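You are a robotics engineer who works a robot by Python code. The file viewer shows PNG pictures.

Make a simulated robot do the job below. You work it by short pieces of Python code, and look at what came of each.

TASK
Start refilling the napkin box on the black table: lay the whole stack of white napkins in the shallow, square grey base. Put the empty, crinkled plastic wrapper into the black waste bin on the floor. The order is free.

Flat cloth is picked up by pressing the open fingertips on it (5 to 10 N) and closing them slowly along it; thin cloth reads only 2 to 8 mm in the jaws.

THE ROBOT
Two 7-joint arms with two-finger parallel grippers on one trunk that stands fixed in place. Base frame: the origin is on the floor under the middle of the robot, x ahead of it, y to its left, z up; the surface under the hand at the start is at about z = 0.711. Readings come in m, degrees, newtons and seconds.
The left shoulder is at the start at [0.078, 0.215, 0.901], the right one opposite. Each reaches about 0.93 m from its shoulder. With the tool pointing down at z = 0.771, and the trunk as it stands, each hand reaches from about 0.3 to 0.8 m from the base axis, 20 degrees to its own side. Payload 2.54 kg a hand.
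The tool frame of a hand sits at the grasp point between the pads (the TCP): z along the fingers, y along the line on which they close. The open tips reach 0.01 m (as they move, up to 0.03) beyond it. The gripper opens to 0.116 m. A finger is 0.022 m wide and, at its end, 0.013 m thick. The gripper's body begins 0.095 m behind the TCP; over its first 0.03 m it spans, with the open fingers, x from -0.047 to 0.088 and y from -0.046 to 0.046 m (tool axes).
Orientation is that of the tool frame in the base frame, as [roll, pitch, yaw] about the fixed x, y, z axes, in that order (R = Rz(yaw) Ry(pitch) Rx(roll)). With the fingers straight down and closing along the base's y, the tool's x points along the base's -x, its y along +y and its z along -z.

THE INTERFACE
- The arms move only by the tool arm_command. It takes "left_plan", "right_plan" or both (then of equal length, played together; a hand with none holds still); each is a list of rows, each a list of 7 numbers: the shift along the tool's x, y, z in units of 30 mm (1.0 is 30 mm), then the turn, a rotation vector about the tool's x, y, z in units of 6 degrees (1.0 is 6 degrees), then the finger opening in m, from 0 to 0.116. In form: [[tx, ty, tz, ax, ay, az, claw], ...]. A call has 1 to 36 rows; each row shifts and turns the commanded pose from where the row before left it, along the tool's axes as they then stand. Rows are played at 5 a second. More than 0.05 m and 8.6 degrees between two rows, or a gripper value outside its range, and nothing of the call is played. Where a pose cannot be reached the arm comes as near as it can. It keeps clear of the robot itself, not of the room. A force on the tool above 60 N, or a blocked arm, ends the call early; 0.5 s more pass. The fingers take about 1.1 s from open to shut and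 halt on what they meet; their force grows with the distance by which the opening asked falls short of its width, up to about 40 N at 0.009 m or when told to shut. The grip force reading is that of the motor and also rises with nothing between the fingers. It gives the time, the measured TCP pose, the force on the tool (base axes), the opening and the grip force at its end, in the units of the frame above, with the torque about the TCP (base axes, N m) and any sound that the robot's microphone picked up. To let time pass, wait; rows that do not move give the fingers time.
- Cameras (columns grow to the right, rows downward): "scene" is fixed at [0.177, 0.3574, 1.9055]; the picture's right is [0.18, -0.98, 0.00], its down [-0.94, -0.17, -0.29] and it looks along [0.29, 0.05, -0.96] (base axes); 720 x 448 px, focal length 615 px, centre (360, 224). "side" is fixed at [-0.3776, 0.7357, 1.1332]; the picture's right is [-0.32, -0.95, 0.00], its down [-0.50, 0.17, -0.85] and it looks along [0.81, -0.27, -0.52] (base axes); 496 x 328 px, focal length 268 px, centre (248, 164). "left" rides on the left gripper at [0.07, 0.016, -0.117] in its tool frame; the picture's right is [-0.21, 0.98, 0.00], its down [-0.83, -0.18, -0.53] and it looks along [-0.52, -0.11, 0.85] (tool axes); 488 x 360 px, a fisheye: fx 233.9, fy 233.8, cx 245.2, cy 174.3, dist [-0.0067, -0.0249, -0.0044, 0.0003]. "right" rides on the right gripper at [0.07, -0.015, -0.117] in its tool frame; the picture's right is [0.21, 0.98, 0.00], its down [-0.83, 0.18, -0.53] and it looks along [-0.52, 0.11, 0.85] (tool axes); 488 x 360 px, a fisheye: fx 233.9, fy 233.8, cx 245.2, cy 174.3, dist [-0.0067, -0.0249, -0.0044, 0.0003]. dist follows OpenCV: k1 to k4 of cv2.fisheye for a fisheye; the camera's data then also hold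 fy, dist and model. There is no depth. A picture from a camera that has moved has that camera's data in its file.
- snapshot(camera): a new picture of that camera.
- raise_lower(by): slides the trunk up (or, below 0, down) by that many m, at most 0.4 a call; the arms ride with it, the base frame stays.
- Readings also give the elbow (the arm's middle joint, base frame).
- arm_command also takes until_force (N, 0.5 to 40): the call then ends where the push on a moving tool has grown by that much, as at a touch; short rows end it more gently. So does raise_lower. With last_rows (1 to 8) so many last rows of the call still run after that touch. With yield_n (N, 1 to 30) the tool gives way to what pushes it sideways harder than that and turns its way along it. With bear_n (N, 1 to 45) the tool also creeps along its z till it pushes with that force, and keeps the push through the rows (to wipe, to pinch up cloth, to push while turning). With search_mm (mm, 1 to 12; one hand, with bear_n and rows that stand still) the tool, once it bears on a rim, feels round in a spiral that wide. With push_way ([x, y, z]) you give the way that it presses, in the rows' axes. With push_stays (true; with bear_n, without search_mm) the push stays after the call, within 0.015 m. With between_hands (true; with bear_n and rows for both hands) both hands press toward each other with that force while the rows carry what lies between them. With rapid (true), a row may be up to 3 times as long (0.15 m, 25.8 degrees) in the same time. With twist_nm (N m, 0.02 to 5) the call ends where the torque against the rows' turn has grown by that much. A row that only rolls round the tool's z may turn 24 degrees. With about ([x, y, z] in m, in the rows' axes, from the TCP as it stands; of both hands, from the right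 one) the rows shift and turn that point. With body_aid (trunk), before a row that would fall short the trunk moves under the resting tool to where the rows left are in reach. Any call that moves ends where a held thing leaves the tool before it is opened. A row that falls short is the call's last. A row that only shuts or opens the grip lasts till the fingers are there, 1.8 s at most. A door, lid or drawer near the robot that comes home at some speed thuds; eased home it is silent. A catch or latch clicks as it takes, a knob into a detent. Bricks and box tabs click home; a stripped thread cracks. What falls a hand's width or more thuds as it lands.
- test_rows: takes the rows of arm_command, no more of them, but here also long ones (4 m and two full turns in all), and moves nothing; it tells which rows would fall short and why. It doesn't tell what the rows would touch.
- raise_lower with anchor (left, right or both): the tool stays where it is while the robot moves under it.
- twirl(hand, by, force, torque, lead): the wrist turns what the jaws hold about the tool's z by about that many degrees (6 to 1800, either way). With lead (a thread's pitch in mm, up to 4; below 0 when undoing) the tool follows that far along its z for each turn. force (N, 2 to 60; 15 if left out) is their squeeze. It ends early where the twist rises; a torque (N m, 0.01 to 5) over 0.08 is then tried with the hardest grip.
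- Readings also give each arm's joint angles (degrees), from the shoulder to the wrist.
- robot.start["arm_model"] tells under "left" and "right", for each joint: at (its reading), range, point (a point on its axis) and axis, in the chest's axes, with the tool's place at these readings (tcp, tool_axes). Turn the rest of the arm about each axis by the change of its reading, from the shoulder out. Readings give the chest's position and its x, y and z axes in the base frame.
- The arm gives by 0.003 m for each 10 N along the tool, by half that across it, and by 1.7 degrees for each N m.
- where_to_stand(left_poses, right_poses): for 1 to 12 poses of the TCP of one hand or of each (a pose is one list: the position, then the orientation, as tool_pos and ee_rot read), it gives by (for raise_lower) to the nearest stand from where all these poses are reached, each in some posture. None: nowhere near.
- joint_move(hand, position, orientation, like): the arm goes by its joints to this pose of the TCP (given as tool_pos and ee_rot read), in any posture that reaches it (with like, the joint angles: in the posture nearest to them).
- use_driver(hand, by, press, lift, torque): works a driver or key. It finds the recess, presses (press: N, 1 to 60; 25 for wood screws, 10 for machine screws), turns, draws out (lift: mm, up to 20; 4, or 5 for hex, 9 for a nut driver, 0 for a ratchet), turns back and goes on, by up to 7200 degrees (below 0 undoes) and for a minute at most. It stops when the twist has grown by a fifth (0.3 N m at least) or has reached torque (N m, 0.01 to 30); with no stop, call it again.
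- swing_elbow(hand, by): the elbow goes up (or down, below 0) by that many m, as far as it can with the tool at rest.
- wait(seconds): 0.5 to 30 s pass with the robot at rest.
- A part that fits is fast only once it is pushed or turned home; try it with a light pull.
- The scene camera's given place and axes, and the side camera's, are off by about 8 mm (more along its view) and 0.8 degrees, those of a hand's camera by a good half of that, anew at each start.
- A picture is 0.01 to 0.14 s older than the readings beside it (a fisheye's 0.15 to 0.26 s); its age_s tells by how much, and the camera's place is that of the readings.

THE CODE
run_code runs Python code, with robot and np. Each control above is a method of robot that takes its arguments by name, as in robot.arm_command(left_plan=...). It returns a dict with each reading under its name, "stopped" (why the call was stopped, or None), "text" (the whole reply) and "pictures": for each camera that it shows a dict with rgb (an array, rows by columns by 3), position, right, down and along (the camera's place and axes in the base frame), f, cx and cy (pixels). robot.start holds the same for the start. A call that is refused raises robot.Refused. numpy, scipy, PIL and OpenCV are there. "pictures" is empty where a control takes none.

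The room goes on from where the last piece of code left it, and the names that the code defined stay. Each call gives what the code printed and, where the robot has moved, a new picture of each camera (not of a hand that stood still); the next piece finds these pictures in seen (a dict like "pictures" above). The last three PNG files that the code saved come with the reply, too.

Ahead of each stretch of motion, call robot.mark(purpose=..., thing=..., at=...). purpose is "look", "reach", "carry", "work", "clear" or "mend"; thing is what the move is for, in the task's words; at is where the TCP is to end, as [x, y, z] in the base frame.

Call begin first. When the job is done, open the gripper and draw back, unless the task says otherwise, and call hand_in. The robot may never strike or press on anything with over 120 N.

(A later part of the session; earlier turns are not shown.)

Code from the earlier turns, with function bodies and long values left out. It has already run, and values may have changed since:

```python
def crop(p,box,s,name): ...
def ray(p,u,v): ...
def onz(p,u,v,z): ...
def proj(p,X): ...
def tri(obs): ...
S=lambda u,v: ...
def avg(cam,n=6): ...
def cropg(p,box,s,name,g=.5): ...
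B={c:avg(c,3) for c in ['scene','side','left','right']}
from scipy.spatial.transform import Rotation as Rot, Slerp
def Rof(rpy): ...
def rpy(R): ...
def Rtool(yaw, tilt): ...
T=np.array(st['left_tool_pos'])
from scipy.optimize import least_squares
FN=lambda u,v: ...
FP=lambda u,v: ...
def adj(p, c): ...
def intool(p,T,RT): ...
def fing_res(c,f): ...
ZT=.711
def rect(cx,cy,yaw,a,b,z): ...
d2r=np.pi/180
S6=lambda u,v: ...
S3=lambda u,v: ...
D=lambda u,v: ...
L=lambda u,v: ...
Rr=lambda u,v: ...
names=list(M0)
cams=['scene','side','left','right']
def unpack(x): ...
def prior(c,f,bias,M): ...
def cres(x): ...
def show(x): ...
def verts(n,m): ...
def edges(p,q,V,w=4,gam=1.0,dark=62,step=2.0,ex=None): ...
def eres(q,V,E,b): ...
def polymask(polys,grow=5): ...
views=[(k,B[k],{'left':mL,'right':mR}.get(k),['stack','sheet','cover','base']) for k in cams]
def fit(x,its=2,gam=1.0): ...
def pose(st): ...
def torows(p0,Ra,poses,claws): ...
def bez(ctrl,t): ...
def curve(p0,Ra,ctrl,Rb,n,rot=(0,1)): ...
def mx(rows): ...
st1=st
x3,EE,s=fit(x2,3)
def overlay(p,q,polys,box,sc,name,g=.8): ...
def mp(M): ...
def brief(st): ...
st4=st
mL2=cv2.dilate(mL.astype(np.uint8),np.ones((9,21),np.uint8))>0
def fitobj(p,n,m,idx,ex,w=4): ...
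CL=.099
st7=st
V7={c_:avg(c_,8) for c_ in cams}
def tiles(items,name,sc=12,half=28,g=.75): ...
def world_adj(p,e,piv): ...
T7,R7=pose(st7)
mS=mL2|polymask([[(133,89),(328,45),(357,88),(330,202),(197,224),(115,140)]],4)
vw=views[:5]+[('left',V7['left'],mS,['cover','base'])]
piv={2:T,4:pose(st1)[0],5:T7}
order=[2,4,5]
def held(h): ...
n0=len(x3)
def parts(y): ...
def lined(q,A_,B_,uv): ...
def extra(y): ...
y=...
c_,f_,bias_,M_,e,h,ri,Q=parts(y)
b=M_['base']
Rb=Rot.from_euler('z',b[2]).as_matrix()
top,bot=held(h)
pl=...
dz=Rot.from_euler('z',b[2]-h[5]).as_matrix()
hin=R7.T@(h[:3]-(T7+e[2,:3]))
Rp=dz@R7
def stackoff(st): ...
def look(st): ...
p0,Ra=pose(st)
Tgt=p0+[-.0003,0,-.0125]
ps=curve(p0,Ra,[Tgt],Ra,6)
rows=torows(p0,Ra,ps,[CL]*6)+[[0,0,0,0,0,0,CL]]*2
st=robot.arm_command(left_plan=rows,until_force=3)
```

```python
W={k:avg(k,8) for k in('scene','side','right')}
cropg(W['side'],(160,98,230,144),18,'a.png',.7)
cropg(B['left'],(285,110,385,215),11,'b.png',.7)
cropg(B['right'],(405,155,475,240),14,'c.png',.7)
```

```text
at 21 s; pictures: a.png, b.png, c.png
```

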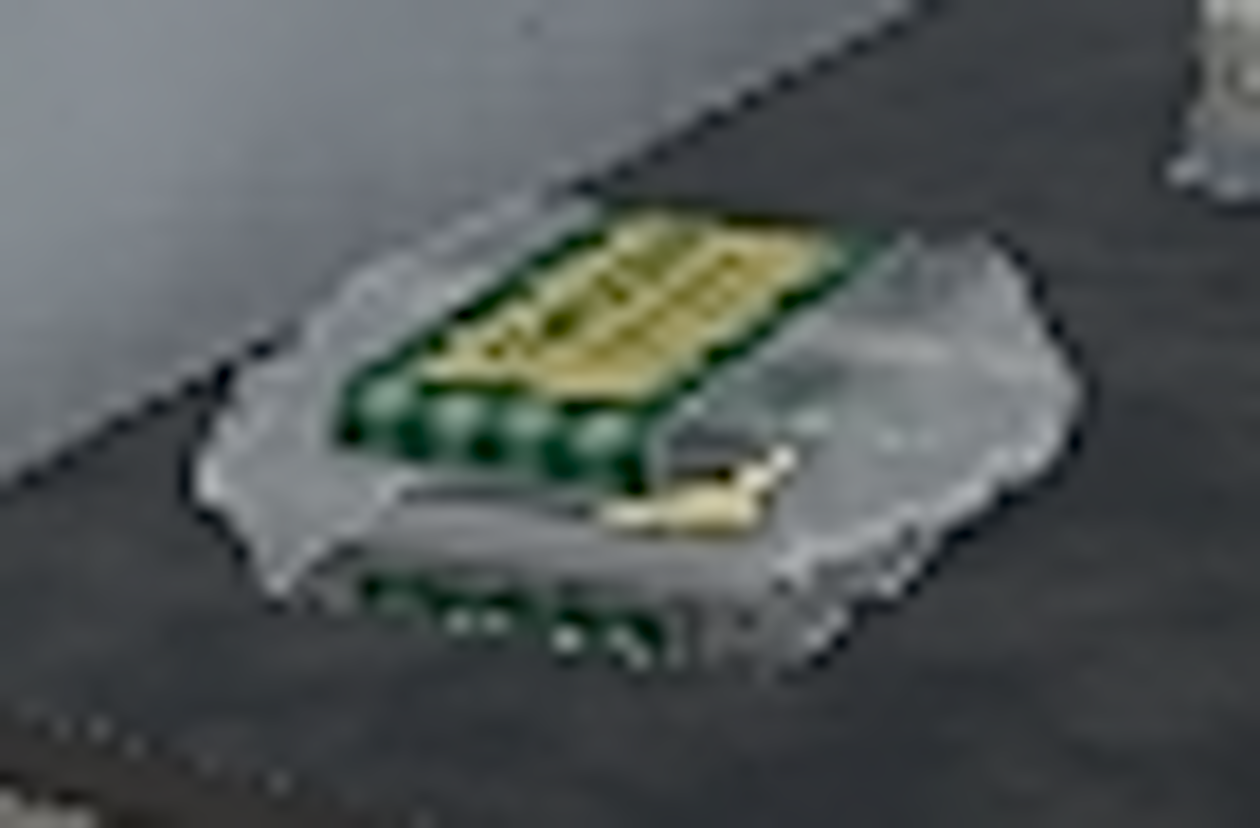

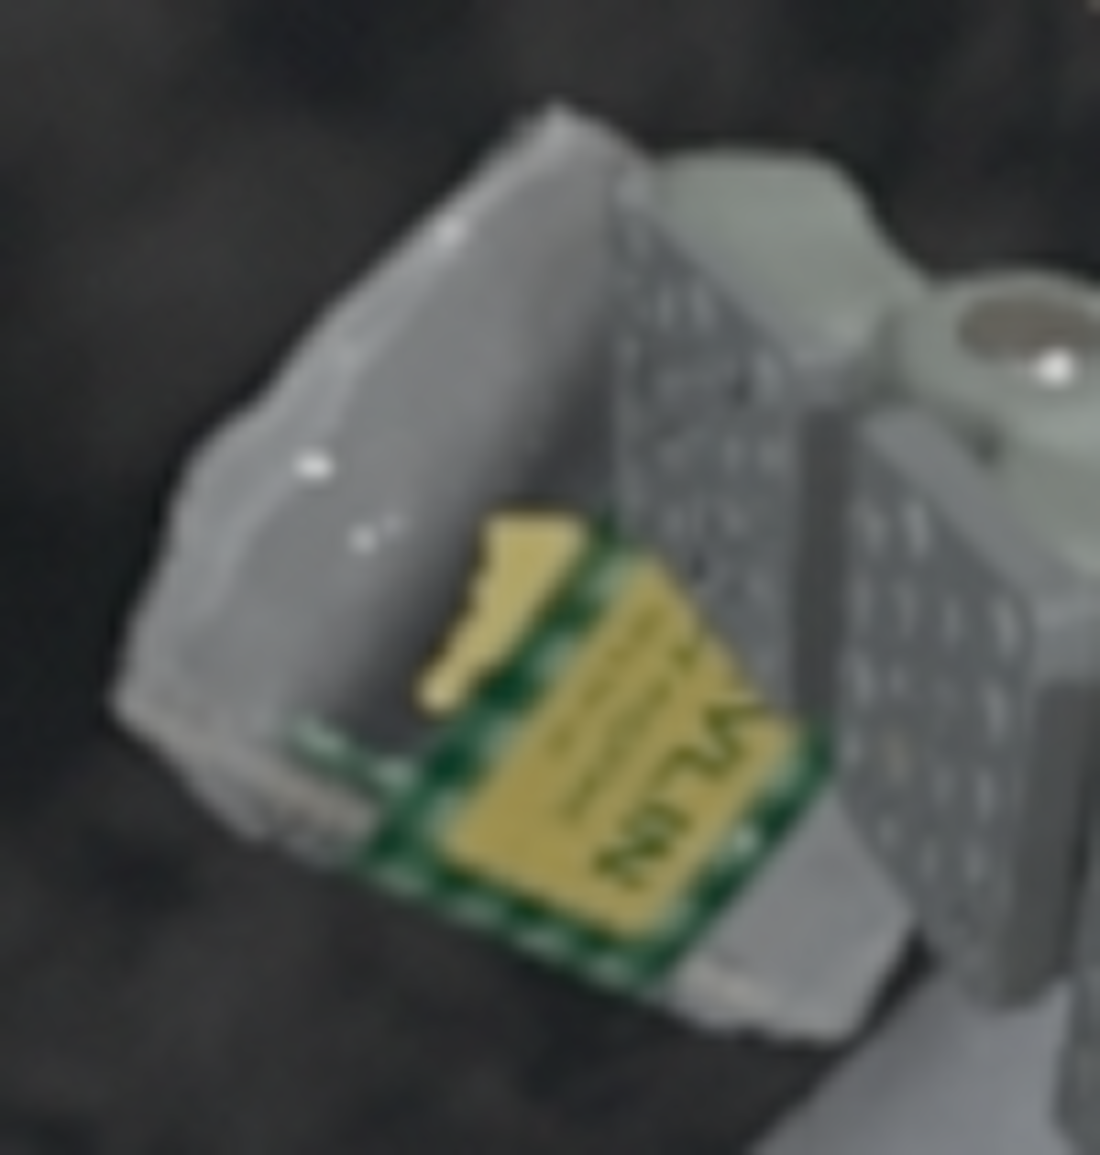

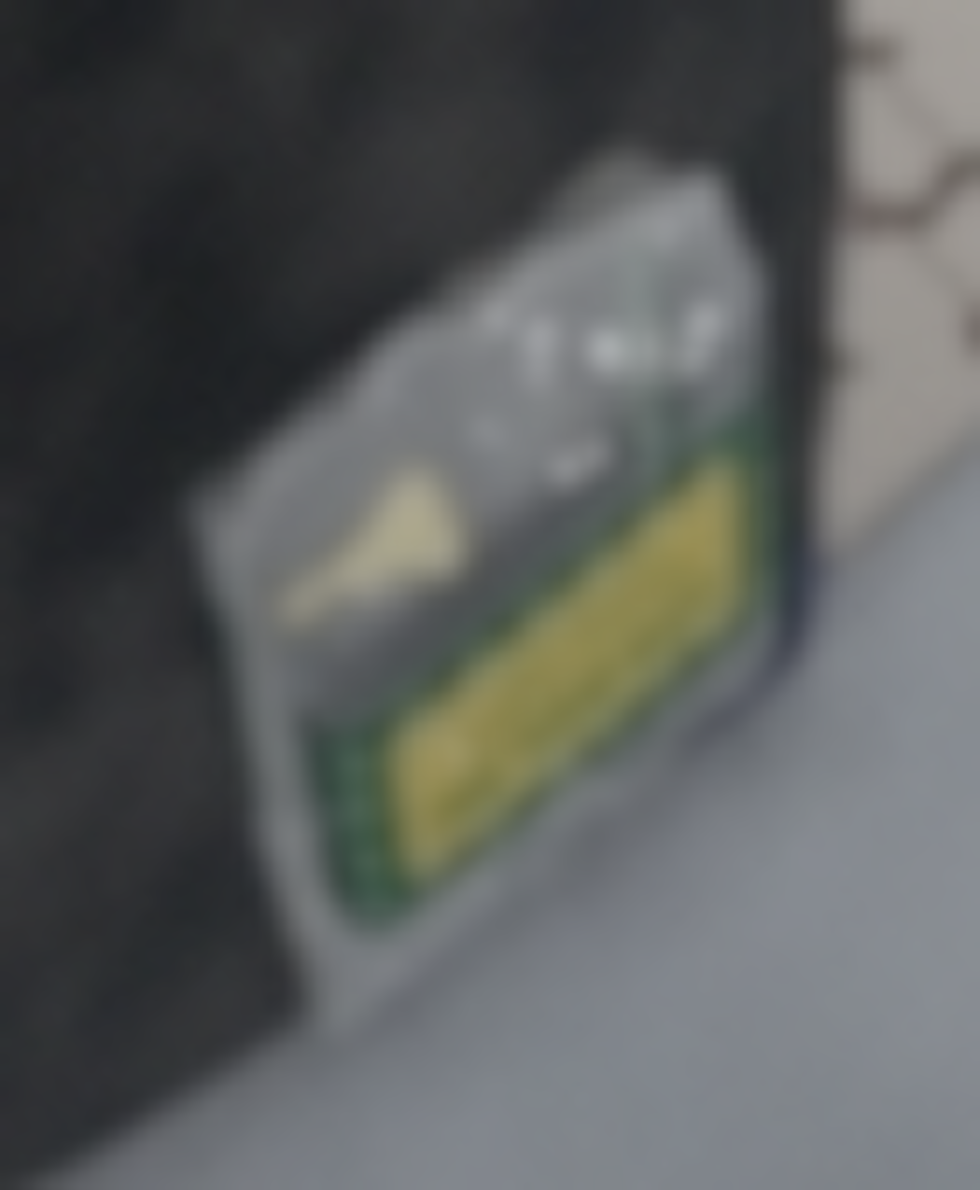

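```python
Sw=lambda u,v:(Q[0],215+u/10-.5,120+v/10-.5);Dw=lambda u,v:(Q[1],160+u/18-.5,98+v/18-.5);Lw=lambda u,v:(Q[2],285+u/11-.5,110+v/11-.5);Rw=lambda u,v:(Q[3],405+u/14-.5,155+v/14-.5)
pts={'y_N_top':[Sw(648,355),Dw(632,212),Lw(643,940),Rw(425,890)],'y_N_bot':[Sw(790,515),Dw(840,240),Lw(437,840),Rw(385,735)],'y_C_top':[Sw(288,635),Dw(405,372),Rw(750,600)],'y_C_bot':[Sw(435,798),Dw(650,402),Rw(740,445)],
'c_far_N':[Sw(468,98),Lw(850,1040),Rw(335,1045)],'c_far_C':[Sw(102,575),Dw(195,470)],'c_near_C':[Sw(520,1055),Lw(558,103),Rw(715,170)],'c_near_N':[Sw(1015,680),Dw(1085,385),Lw(108,703),Rw(188,497)],'near_mid':[Sw(885,880),Lw(195,455),Rw(400,325)],
'g_N_bot':[Sw(845,555),Lw(358,858)],'g_N_top':[Sw(655,295),Lw(655,995)],'g_C_top':[Sw(195,645),Dw(340,400)],'g_C_bot':[Sw(425,885),Dw(645,440)]}
WP={}
for k,o in pts.items():
    X,r_=tri(o);WP[k]=X;print(k,X,[float(v) for v in r_])
u=(WP['y_N_top']+WP['y_N_bot']-WP['y_C_top']-WP['y_C_bot']);print('yaw',np.degrees(np.arctan2(u[1],u[0])))
for a_,b_ in(('c_far_N','c_far_C'),('c_near_N','c_near_C'),('c_far_N','c_near_N'),('c_far_C','c_near_C'),('g_N_top','g_C_top'),('g_N_bot','g_C_bot')):
    d=WP[a_]-WP[b_];print(a_,b_,np.linalg.norm(d),np.degrees(np.arctan2(d[1],d[0])))
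# bin rim (outer)
sb=[(300,757),(400,785),(465,860),(484,945),(455,1050),(380,1120),(280,1143),(170,1105),(110,1030),(97,960),(120,870),(200,790)]
db=[(410,414),(470,428),(503,470),(495,520),(440,575),(360,597),(300,578),(278,530),(300,470),(350,432)]
def br(v):
    r_=[np.linalg.norm(onz(Q[0],140+a/5-.5,110+b_/5-.5,v[2])[:2]-v[:2])-v[3] for a,b_ in sb]
    return r_+[np.linalg.norm(onz(Q[1],60+a/4-.5,140+b_/4-.5,v[2])[:2]-v[:2])-v[3] for a,b_ in db]
sb_=least_squares(br,[.35,.8,.28,.1]);BIN=sb_.x;print('bin',BIN,sb_.fun)
print('table',rect(*M_['table']))
print('wall foot',onz(Q[0],0,407,0),onz(Q[0],158,307,0),onz(Q[0],238,254,0),onz(Q[1],114,327,0),onz(Q[1],245,178,0))
print('panel',tri([(Q[0],140+60/5,110+608/5),(Q[1],60+250/4,140+248/4)]),tri([(Q[0],140+88/5,110+625/5),(Q[1],60+264/4,140+262/4)]))
print('tube top',tri([(Q[0],140+237/5,110+1077/5),(Q[2],130+852/4,10+55/4)]),tri([(Q[0],140+237/5,110+1050/5),(Q[1],60+382/4,140+578/4)]))
cropg(W['scene'],(145,245,255,350),10,'a.png',.5);cropg(B['left'],(305,5,380,75),14,'b.png',.5);cropg(W['side'],(115,230,205,328),10,'c.png',.5)
```

```text
y_N_top [0.6293 0.6136 0.7605] [1.6, 1.5, 0.4, 0.8]
y_N_bot [0.6017 0.576  0.7572] [1.0, 2.4, 1.2, 3.0]
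y_C_top [0.5558 0.6708 0.7595] [2.3, 1.3, 2.1]
y_C_bot [0.5268 0.63   0.7598] [3.2, 2.1, 2.0]
c_far_N [0.6902 0.6693 0.7339] [1.0, 0.9, 0.2]
c_far_C [0.5701 0.715  0.7391] [0.5, 0.5]
c_near_C [0.4874 0.6089 0.7347] [0.1, 0.5, 0.5]
c_near_N [0.5864 0.5283 0.7228] [2.4, 3.7, 1.4, 5.4]
near_mid [0.5393 0.5472 0.7268] [0.9, 1.3, 1.1]
g_N_bot [0.591  0.561  0.7709] [0.5, 0.5]
g_N_top [0.6429 0.615  0.7599] [1.3, 1.3]
g_C_top [0.5525 0.6865 0.7575] [1.2, 1.2]
g_C_bot [0.5123 0.6311 0.7573] [0.5, 0.5]
yaw -36.84275182002085
c_far_N c_far_C 0.12859128885268645 -20.840118102318982
c_near_N c_near_C 0.12819417482552406 -39.19026631275794
c_far_N c_near_N 0.17550626558821536 53.64044628746238
c_far_C c_near_C 0.13459683561380342 52.069914928119516
g_N_top g_C_top 0.11531948706417766 -38.318860111781994
g_N_bot g_C_bot 0.10624377940367526 -41.66123843636837
bin [0.3786 0.8495 0.25   0.1053] [ 0.0015 -0.0002 -0.0016 -0.0004  0.0028  0.0028  0.0001 -0.0019 -0.0005
  0.0004  0.0014 -0.0001 -0.0001 -0.0034 -0.0005  0.0009 -0.0001 -0.0015
 -0.0011 -0.0007  0.0021 -0.    ]
table [[ 1.2102  0.1941  0.711 ]
 [ 0.7974 -0.2219  0.711 ]
 [ 0.1728  0.398   0.711 ]
 [ 0.5856  0.8139  0.711 ]]
wall foot [-0.0142  1.4188 -0.    ] [0.3628 1.0399 0.    ] [0.5751 0.836  0.    ] [0.3376 1.0635 0.    ] [1.1673 0.2372 0.    ]
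panel (array([0.4848, 0.9267, 0.4962]), [np.float64(0.3), np.float64(0.3)]) (array([0.483 , 0.9184, 0.4788]), [np.float64(0.1), np.float64(0.1)])
tube top (array([0.3131, 0.882 , 0.1814]), [np.float64(4.3), np.float64(4.3)]) (array([0.3208, 0.8704, 0.2122]), [np.float64(3.2), np.float64(3.2)])
at 21 s; pictures: a.png, b.png, c.png
```

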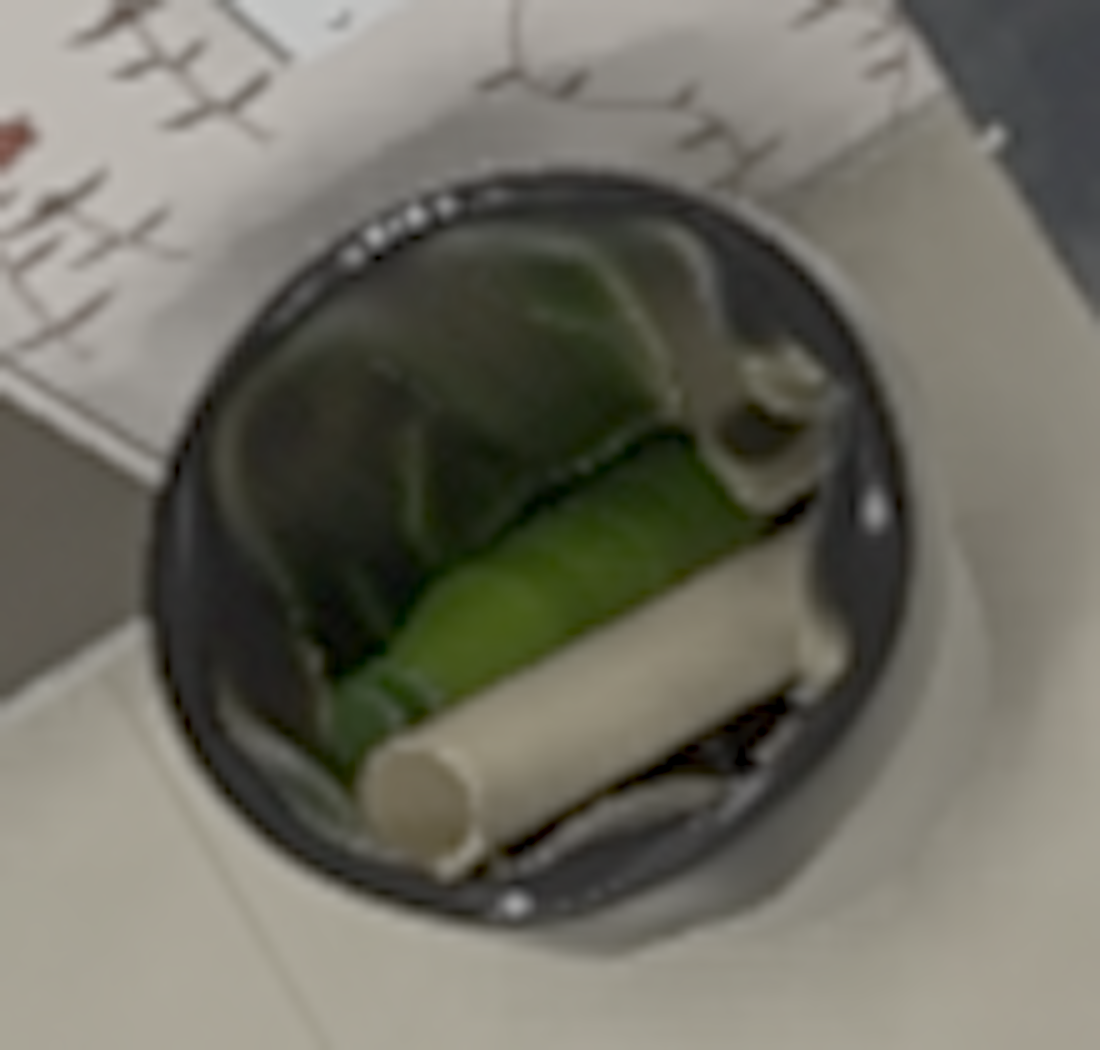

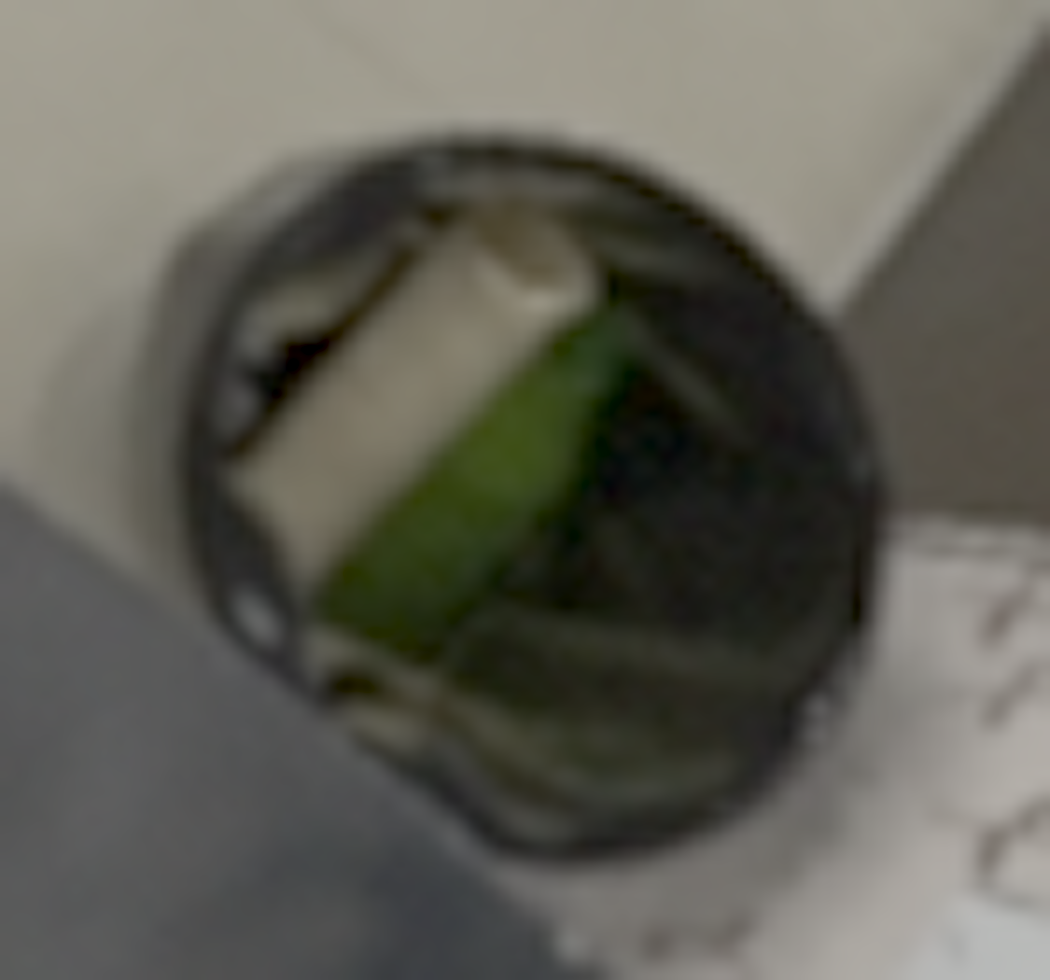

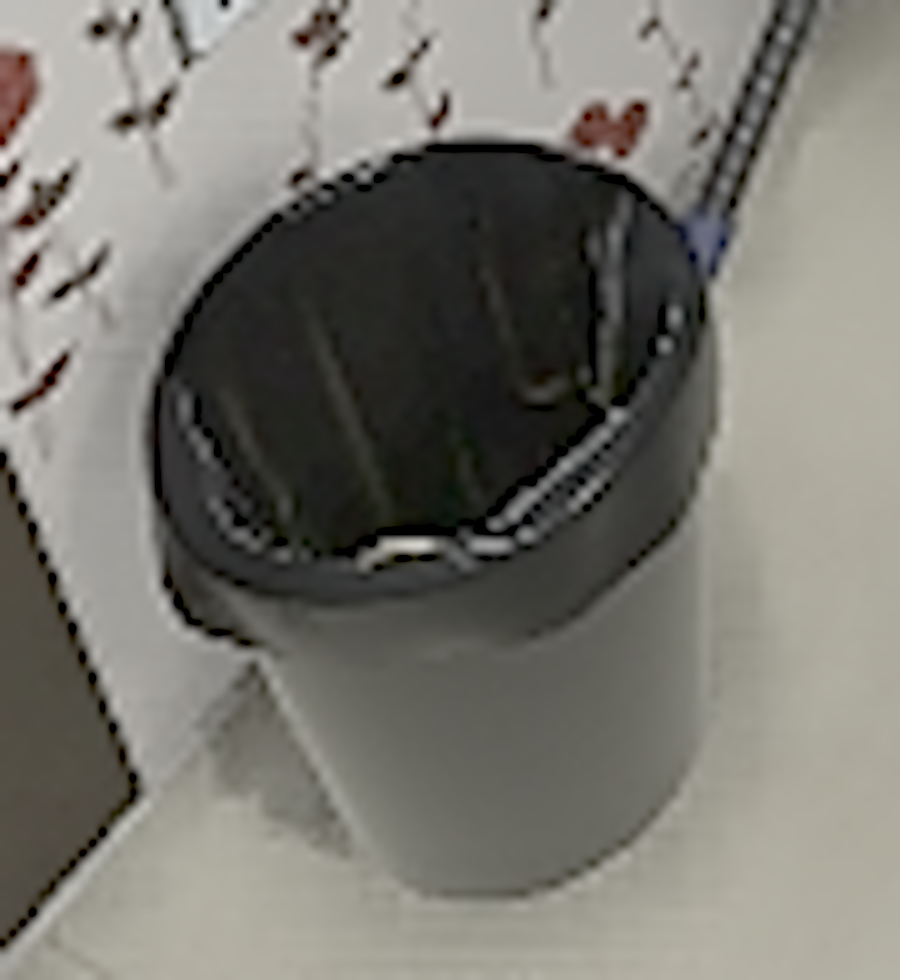

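```python
AM=robot.start['arm_model']['left']
def fk(qd,chest):
    pts=np.array(AM['point']+[AM['tcp']],float);ax=np.array(AM['axis'],float);Rt=np.array(AM['tool_axes'],float).T
    for i in range(7):
        Rj=Rot.from_rotvec(ax[i]/np.linalg.norm(ax[i])*(qd[i]-AM['at'][i])*d2r).as_matrix()
        pts[i+1:]=(pts[i+1:]-pts[i])@Rj.T+pts[i];ax[i+1:]=ax[i+1:]@Rj.T;Rt=Rj@Rt
    return pts+chest,Rt
pp,Rt=fk(st['left_joint angles'],st['chest position']);print(pp,st['left_elbow'],st['left_joint angles'],rpy(Rt))
tb=M_['table'];Rtb=Rot.from_euler('z',tb[2]).as_matrix()
def dtable(X):
    l=(np.atleast_2d(X)-[tb[0],tb[1],ZT-.02])@Rtb
    d=np.abs(l)-[tb[3]/2+.003,tb[4]/2+.003,.022]
    return np.linalg.norm(np.maximum(d,0),axis=1)+np.minimum(d.max(1),0)
def clear(Sh,El,Wr):
    t=np.linspace(0,1,25)[:,None]
    ru=np.interp(t[:,0],[0,.38,.45,.8,.9,1],[.05,.05,.035,.035,.055,.06]);rf=np.interp(t[:,0],[0,.1,.3,.4,.85,1],[.06,.055,.04,.03,.03,.045])
    return min((dtable(Sh+t*(El-Sh))-ru).min(),(dtable(El+t*(Wr-El))-rf).min())
def elbow(Sh,Wr,psi):
    d=Wr-Sh;Ld=np.linalg.norm(d)
    if Ld>.682: return None
    d/=Ld;a=(.351**2-.341**2+Ld**2)/(2*Ld);rr=np.sqrt(.351**2-a*a)
    lf=np.cross([0,0,1],d);lf/=np.linalg.norm(lf);upv=np.cross(d,lf)
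    return Sh+a*d+rr*(np.cos(psi*d2r)*upv+np.sin(psi*d2r)*lf)
for hs in(.9,.83,.77):
  for z in(.42,.36,.30,.25):
    for lean in(15,25,35,45):
        Sh=np.array([.078,.215,hs]);Wr=np.r_[BIN[:2],z]-.235*Rtool(64,lean)[:,2]
        if elbow(Sh,Wr,0) is None: continue
        print(hs,z,lean,round(np.linalg.norm(Wr-Sh),3),[round(float(clear(Sh,elbow(Sh,Wr,ps_),Wr)),3) for ps_ in(0,30,50,70,90)])
def swivel(st):
    pp,_=fk(st['left_joint angles'],st['chest position']);Sh,El,Wr=pp[1],pp[3],pp[5];d=(Wr-Sh)/np.linalg.norm(Wr-Sh);lf=np.cross([0,0,1],d);lf/=np.linalg.norm(lf);upv=np.cross(d,lf)
    return round(np.degrees(np.arctan2((El-Sh)@lf,(El-Sh)@upv)),1),round(np.linalg.norm(Wr-Sh),3),round(clear(Sh,El,Wr),3)
print([swivel(s_) for s_ in(robot.start,st1,st4,st7,st)])
```

```text
[[0.0781 0.1505 0.9002]
 [0.0781 0.2149 0.9002]
 [0.1519 0.2827 0.9317]
 [0.338  0.4298 0.996 ]
 [0.4469 0.4488 0.9913]
 [0.6758 0.4531 0.9587]
 [0.6926 0.4372 0.9088]
 [0.7479 0.3853 0.7456]] [0.3385, 0.4324, 0.9956] [-66.9, 139.8, 46.1, 48.3, 141.1, -64.8, -49.1] [-179.6561   24.9018  137.5827]
0.9 0.42 25 0.659 [0.07, 0.091, 0.097, 0.095, 0.08]
0.9 0.42 35 0.636 [0.064, 0.091, 0.093, 0.093, 0.093]
0.9 0.42 45 0.621 [0.056, 0.087, 0.097, 0.097, 0.097]
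0.9 0.36 35 0.665 [0.029, 0.055, 0.065, 0.062, 0.053]
0.9 0.36 45 0.653 [0.024, 0.058, 0.071, 0.07, 0.061]
0.83 0.42 15 0.667 [0.058, 0.075, 0.071, 0.062, 0.05]
0.83 0.42 25 0.634 [0.071, 0.096, 0.092, 0.083, 0.071]
0.83 0.42 35 0.608 [0.064, 0.093, 0.093, 0.093, 0.084]
0.83 0.42 45 0.589 [0.055, 0.091, 0.097, 0.097, 0.092]
0.83 0.36 25 0.655 [0.033, 0.063, 0.061, 0.055, 0.047]
0.83 0.36 35 0.632 [0.036, 0.074, 0.072, 0.069, 0.065]
0.83 0.36 45 0.616 [0.03, 0.073, 0.074, 0.075, 0.074]
0.83 0.3 25 0.681 [-0.013, 0.009, 0.015, 0.013, 0.011]
0.83 0.3 35 0.66 [0.0, 0.032, 0.036, 0.037, 0.039]
0.83 0.3 45 0.648 [-0.001, 0.035, 0.04, 0.046, 0.052]
0.83 0.25 45 0.677 [-0.023, -0.005, 0.006, 0.015, 0.021]
0.77 0.42 15 0.653 [0.051, 0.05, 0.048, 0.045, 0.04]
0.77 0.42 25 0.618 [0.064, 0.066, 0.066, 0.065, 0.063]
0.77 0.42 35 0.589 [0.061, 0.072, 0.072, 0.073, 0.073]
0.77 0.42 45 0.567 [0.053, 0.073, 0.075, 0.078, 0.08]
0.77 0.36 15 0.667 [0.012, 0.022, 0.023, 0.024, 0.024]
0.77 0.36 25 0.634 [0.033, 0.044, 0.047, 0.05, 0.053]
0.77 0.36 35 0.608 [0.035, 0.052, 0.058, 0.064, 0.067]
0.77 0.36 45 0.589 [0.029, 0.053, 0.062, 0.069, 0.075]
0.77 0.3 25 0.655 [-0.003, 0.014, 0.023, 0.032, 0.038]
0.77 0.3 35 0.632 [0.006, 0.025, 0.037, 0.049, 0.059]
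0.77 0.3 45 0.616 [0.004, 0.027, 0.043, 0.059, 0.07]
0.77 0.25 25 0.677 [-0.029, -0.008, 0.004, 0.012, 0.016]
0.77 0.25 35 0.655 [-0.02, 0.003, 0.021, 0.035, 0.043]
0.77 0.25 45 0.642 [-0.021, 0.008, 0.029, 0.046, 0.056]
[(np.float64(80.1), np.float64(0.52), np.float64(0.218)), (np.float64(63.9), np.float64(0.43), np.float64(0.21)), (np.float64(61.1), np.float64(0.445), np.float64(0.21)), (np.float64(59.6), np.float64(0.649), np.float64(0.184)), (np.float64(57.3), np.float64(0.646), np.float64(0.183))]
at 21 s; pictures: none, as the robot has not moved
```

```python
p0,Ra=pose(st)
Tgt=p0+[.0005,.0003,-.0025]
st=robot.arm_command(left_plan=torows(p0,Ra,[(Tgt,Ra)],[CL]),until_force=3);brief(st)
p0,Ra=pose(st)
robot.mark(purpose='clear',thing='stack of white napkins',at=(p0-.05*Ra[:,2]).tolist())
st=robot.arm_command(left_plan=[[0,0,0,0,0,0,.116]]*2);brief(st)
V10,q10=look(st)
```

```text
{'stopped': None, 'time_s': 21.1, 'left_tool_pos': [0.7493, 0.3851, 0.7451], 'left_ee_rot': [-179.9, 25.0, 137.5], 'left_contact_force': [-0.7, -0.1, 2.7], 'left_moment': [0.07, -0.01, 0.01], 'left_width': 0.1007, 'left_finger_force': 8.8} []
{'stopped': None, 'time_s': 22.1, 'left_tool_pos': [0.75, 0.3854, 0.743], 'left_ee_rot': [-179.4, 24.6, 137.7], 'left_contact_force': [-0.8, -0.1, -0.3], 'left_moment': [-0.01, -0.04, -0.01], 'left_width': 0.1156, 'left_finger_force': 0.0} []
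at 22 s; pictures: scene, left, side, a.png, b.png, c.png
```

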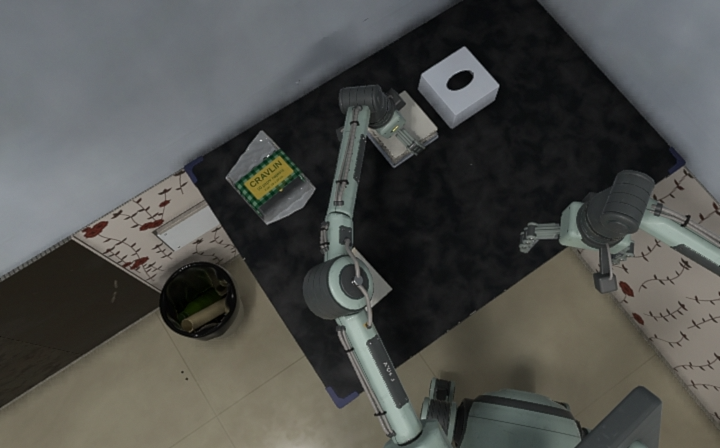

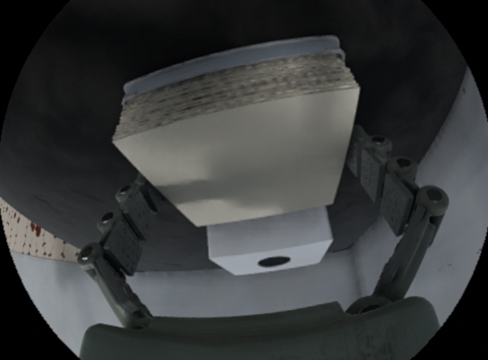

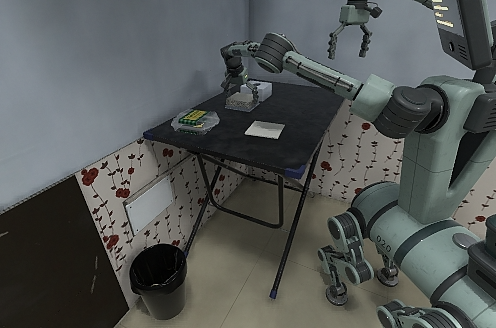

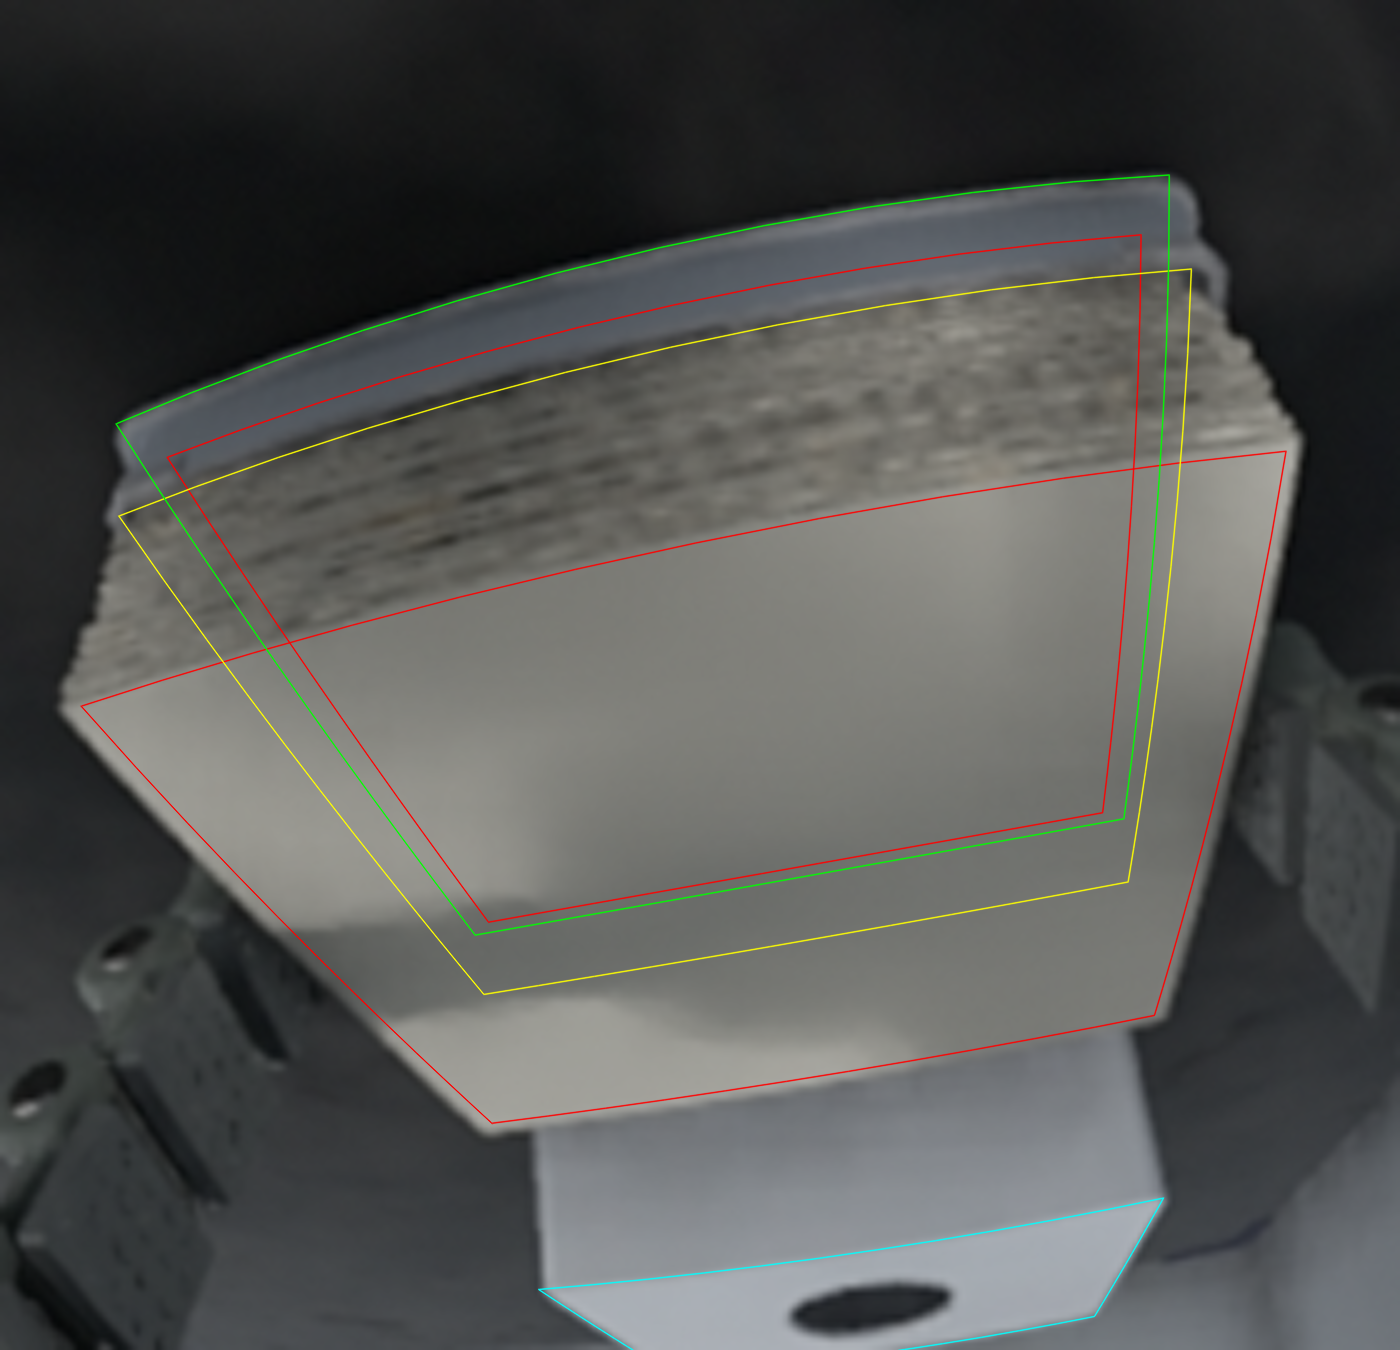

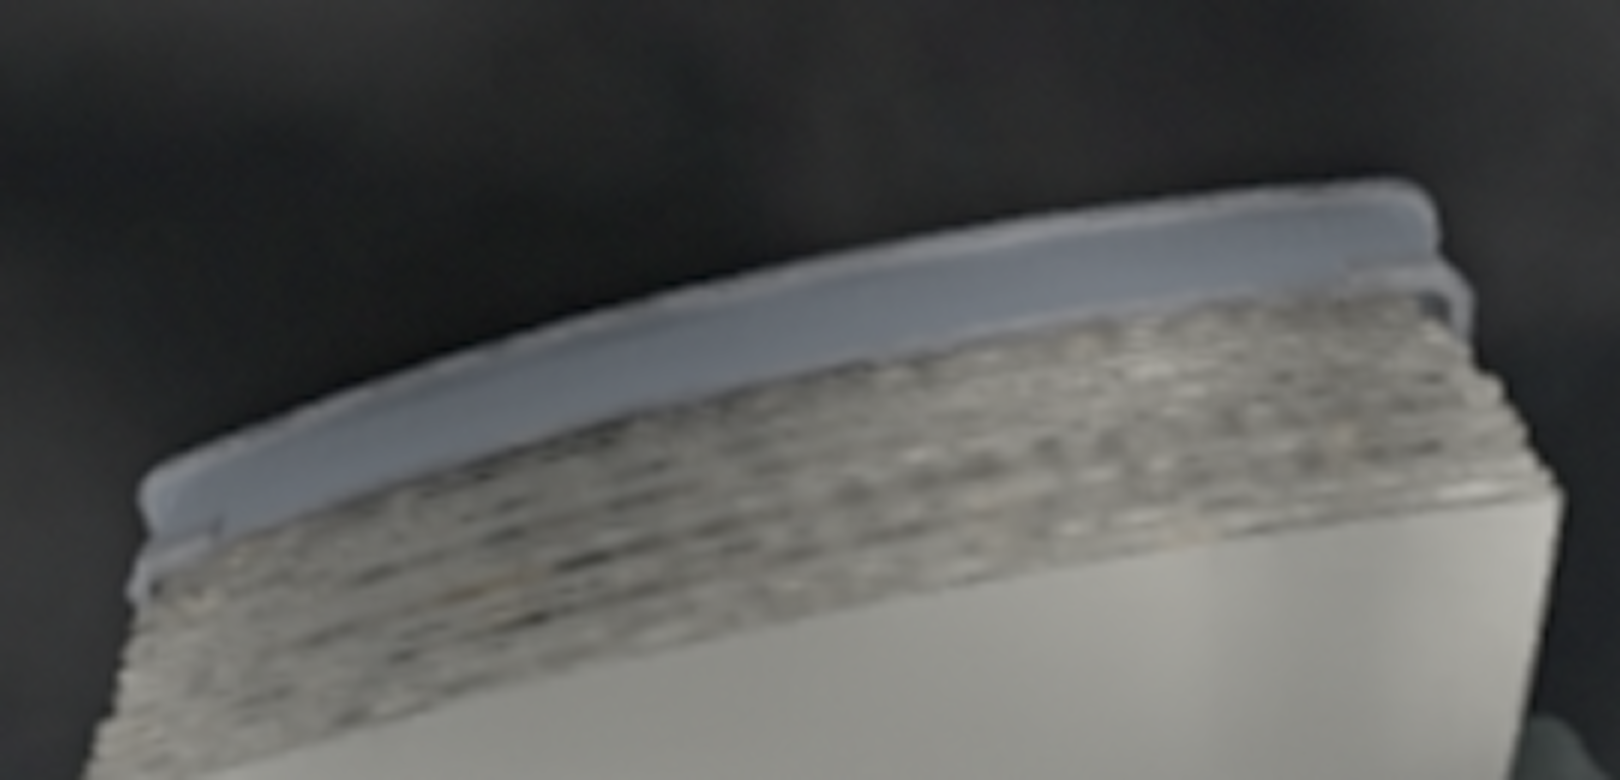

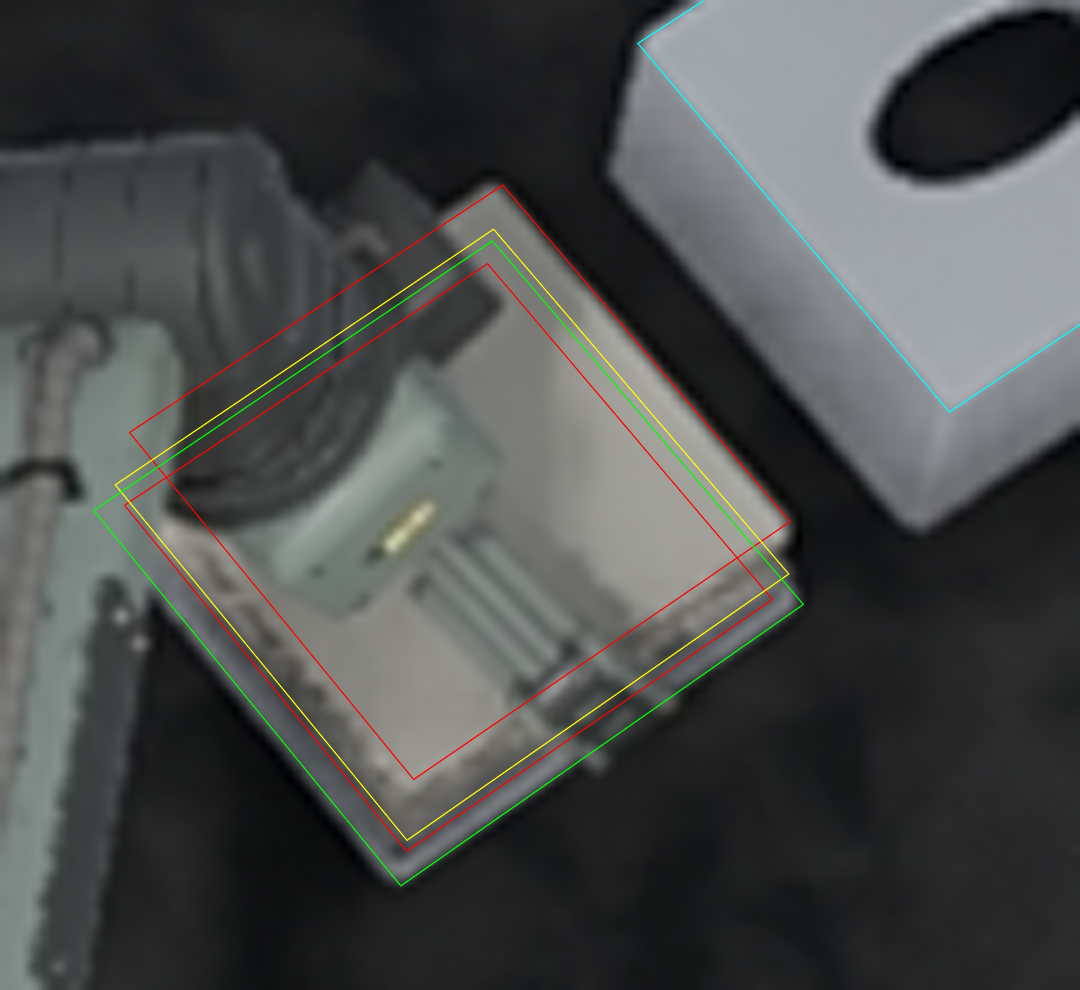

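```python
def along(pts,n,Rfun,ease=lambda u:u*u*(3-2*u)):
    sl=np.r_[0,np.cumsum(np.linalg.norm(np.diff(pts,axis=0),axis=1)+1e-9)];out=[]
    for k in range(1,n+1):
        s_=ease(k/n)*sl[-1];out.append((np.array([np.interp(s_,sl,pts[:,i]) for i in range(3)]),Rfun(s_,sl[-1])))
    return out
def trap(a=.25):
    def f(u):
        v=1/(1-a)
        return v*u*u/(2*a) if u<a else (1-v*(1-u)**2/(2*a) if u>1-a else v*(u-a/2))
    return f
def bz(*ctrl): return np.array([bez(ctrl,t) for t in np.linspace(0,1,200)])
p0,Ra=pose(st)
WY=53.;Rw_=Rtool(WY,35);wd=np.array([np.cos(WY*d2r),np.sin(WY*d2r),0]);WC=np.array([.578,.6225,0])
Hv=WC-.03*wd+[0,0,.80]
p1=p0-.05*Ra[:,2]
pts=np.r_[bz(p0,p1),bz(p1,p1-.06*Ra[:,2],Hv+[0,0,.06]-.03*wd,Hv)]
def Rf(s_,Lx):
    w=np.clip((s_-.045)/(Lx-.05),0,1);return Slerp([0,1],Rot.from_matrix([Ra,Rw_]))(w).as_matrix()
ps=along(pts,21,Rf,trap(.3));cl=[.116 if i<11 else .085 for i in range(len(ps))]
rows=torows(p0,Ra,ps,cl);print(mx(rows));print(np.array([q[0] for q in ps]))
Rz=lambda a:Rot.from_euler('z',a,degrees=True).as_matrix()
print(robot.test_rows(left_plan=rows)['text'])
for sg_ in(1,-1):
    ex=[(Hv-[0,0,.065],Rw_),(Hv+[0,0,.1],Rw_)]+[((Hv+[0,0,.1])*(1-t)+t*np.array([.36,.83,.85]),Rtool(WY,35)@Rz(sg_*180*t)) for t in(.25,.5,.75,1)]+[(np.array([.37,.84,z]),Rtool(WY,35)@Rz(180)) for z in(.7,.55,.42)]
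    print(sg_,robot.test_rows(left_plan=torows(p0,Ra,ps+ex,cl+[.085]*len(ex)))['text'])
```

```text
(21, np.float64(23.4), np.float64(7.6))
[[0.7494 0.3859 0.7447]
 [0.7478 0.3875 0.7498]
 [0.745  0.3902 0.7582]
 [0.741  0.394  0.7701]
 [0.736  0.3988 0.7853]
 [0.7272 0.407  0.8015]
 [0.7127 0.4205 0.8136]
 [0.6967 0.4355 0.822 ]
 [0.6803 0.451  0.8282]
 [0.6638 0.467  0.8326]
 [0.6472 0.4833 0.8357]
 [0.6308 0.4999 0.8374]
 [0.6145 0.5168 0.8378]
 [0.5987 0.534  0.8366]
 [0.5837 0.5515 0.8335]
 [0.5716 0.5672 0.8284]
 [0.5634 0.5801 0.8217]
 [0.5594 0.5896 0.8138]
 [0.5587 0.5952 0.8065]
 [0.5595 0.5978 0.8017]
 [0.5599 0.5985 0.8   ]]
every row is in reach
1 every row is in reach
-1 every row is in reach
at 22 s; pictures: scene, side
```

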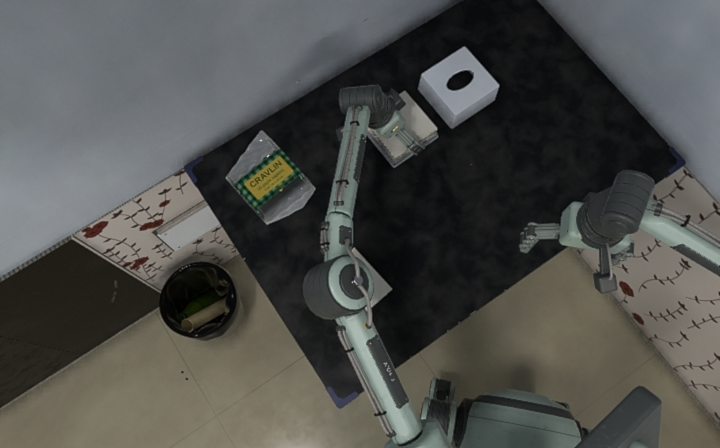

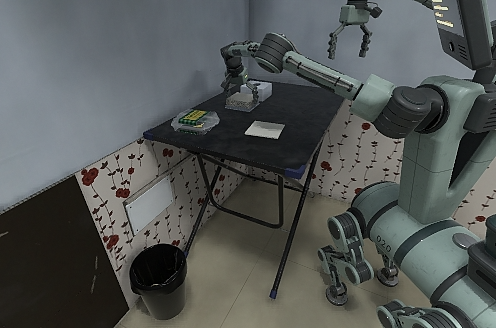

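```python
robot.mark(purpose='reach',thing='empty, crinkled plastic wrapper',at=[float(Hv[0]),float(Hv[1]),.74])
st=robot.arm_command(left_plan=rows);brief(st);print(st['left_joint angles'],swivel(st))
V11={k:avg(k,5) for k in cams};st11=st
cropg(V11['left'],(0,0,488,360),3,'a.png',.7)
cropg(V11['side'],(160,60,300,150),9,'b.png',.8)
overlay(V11['scene'],Q[0],[(rect(*b[:3],.109,.109,.7535),(255,0,0))]+pl[2:4],(350,70,470,180),9,'c.png')
```

```text
{'stopped': None, 'time_s': 26.7, 'left_tool_pos': [0.5578, 0.5982, 0.7981], 'left_ee_rot': [-179.7, 35.1, -126.8], 'left_contact_force': [0.4, -0.4, -0.1], 'left_moment': [-0.02, 0.0, -0.01], 'left_width': 0.0845, 'left_finger_force': 0.0} []
[-15.9, 131.7, -6.1, 95.8, 93.9, -49.5, 74.3] (np.float64(44.1), np.float64(0.492), np.float64(0.219))
at 27 s; pictures: scene, left, side, a.png, b.png, c.png
```

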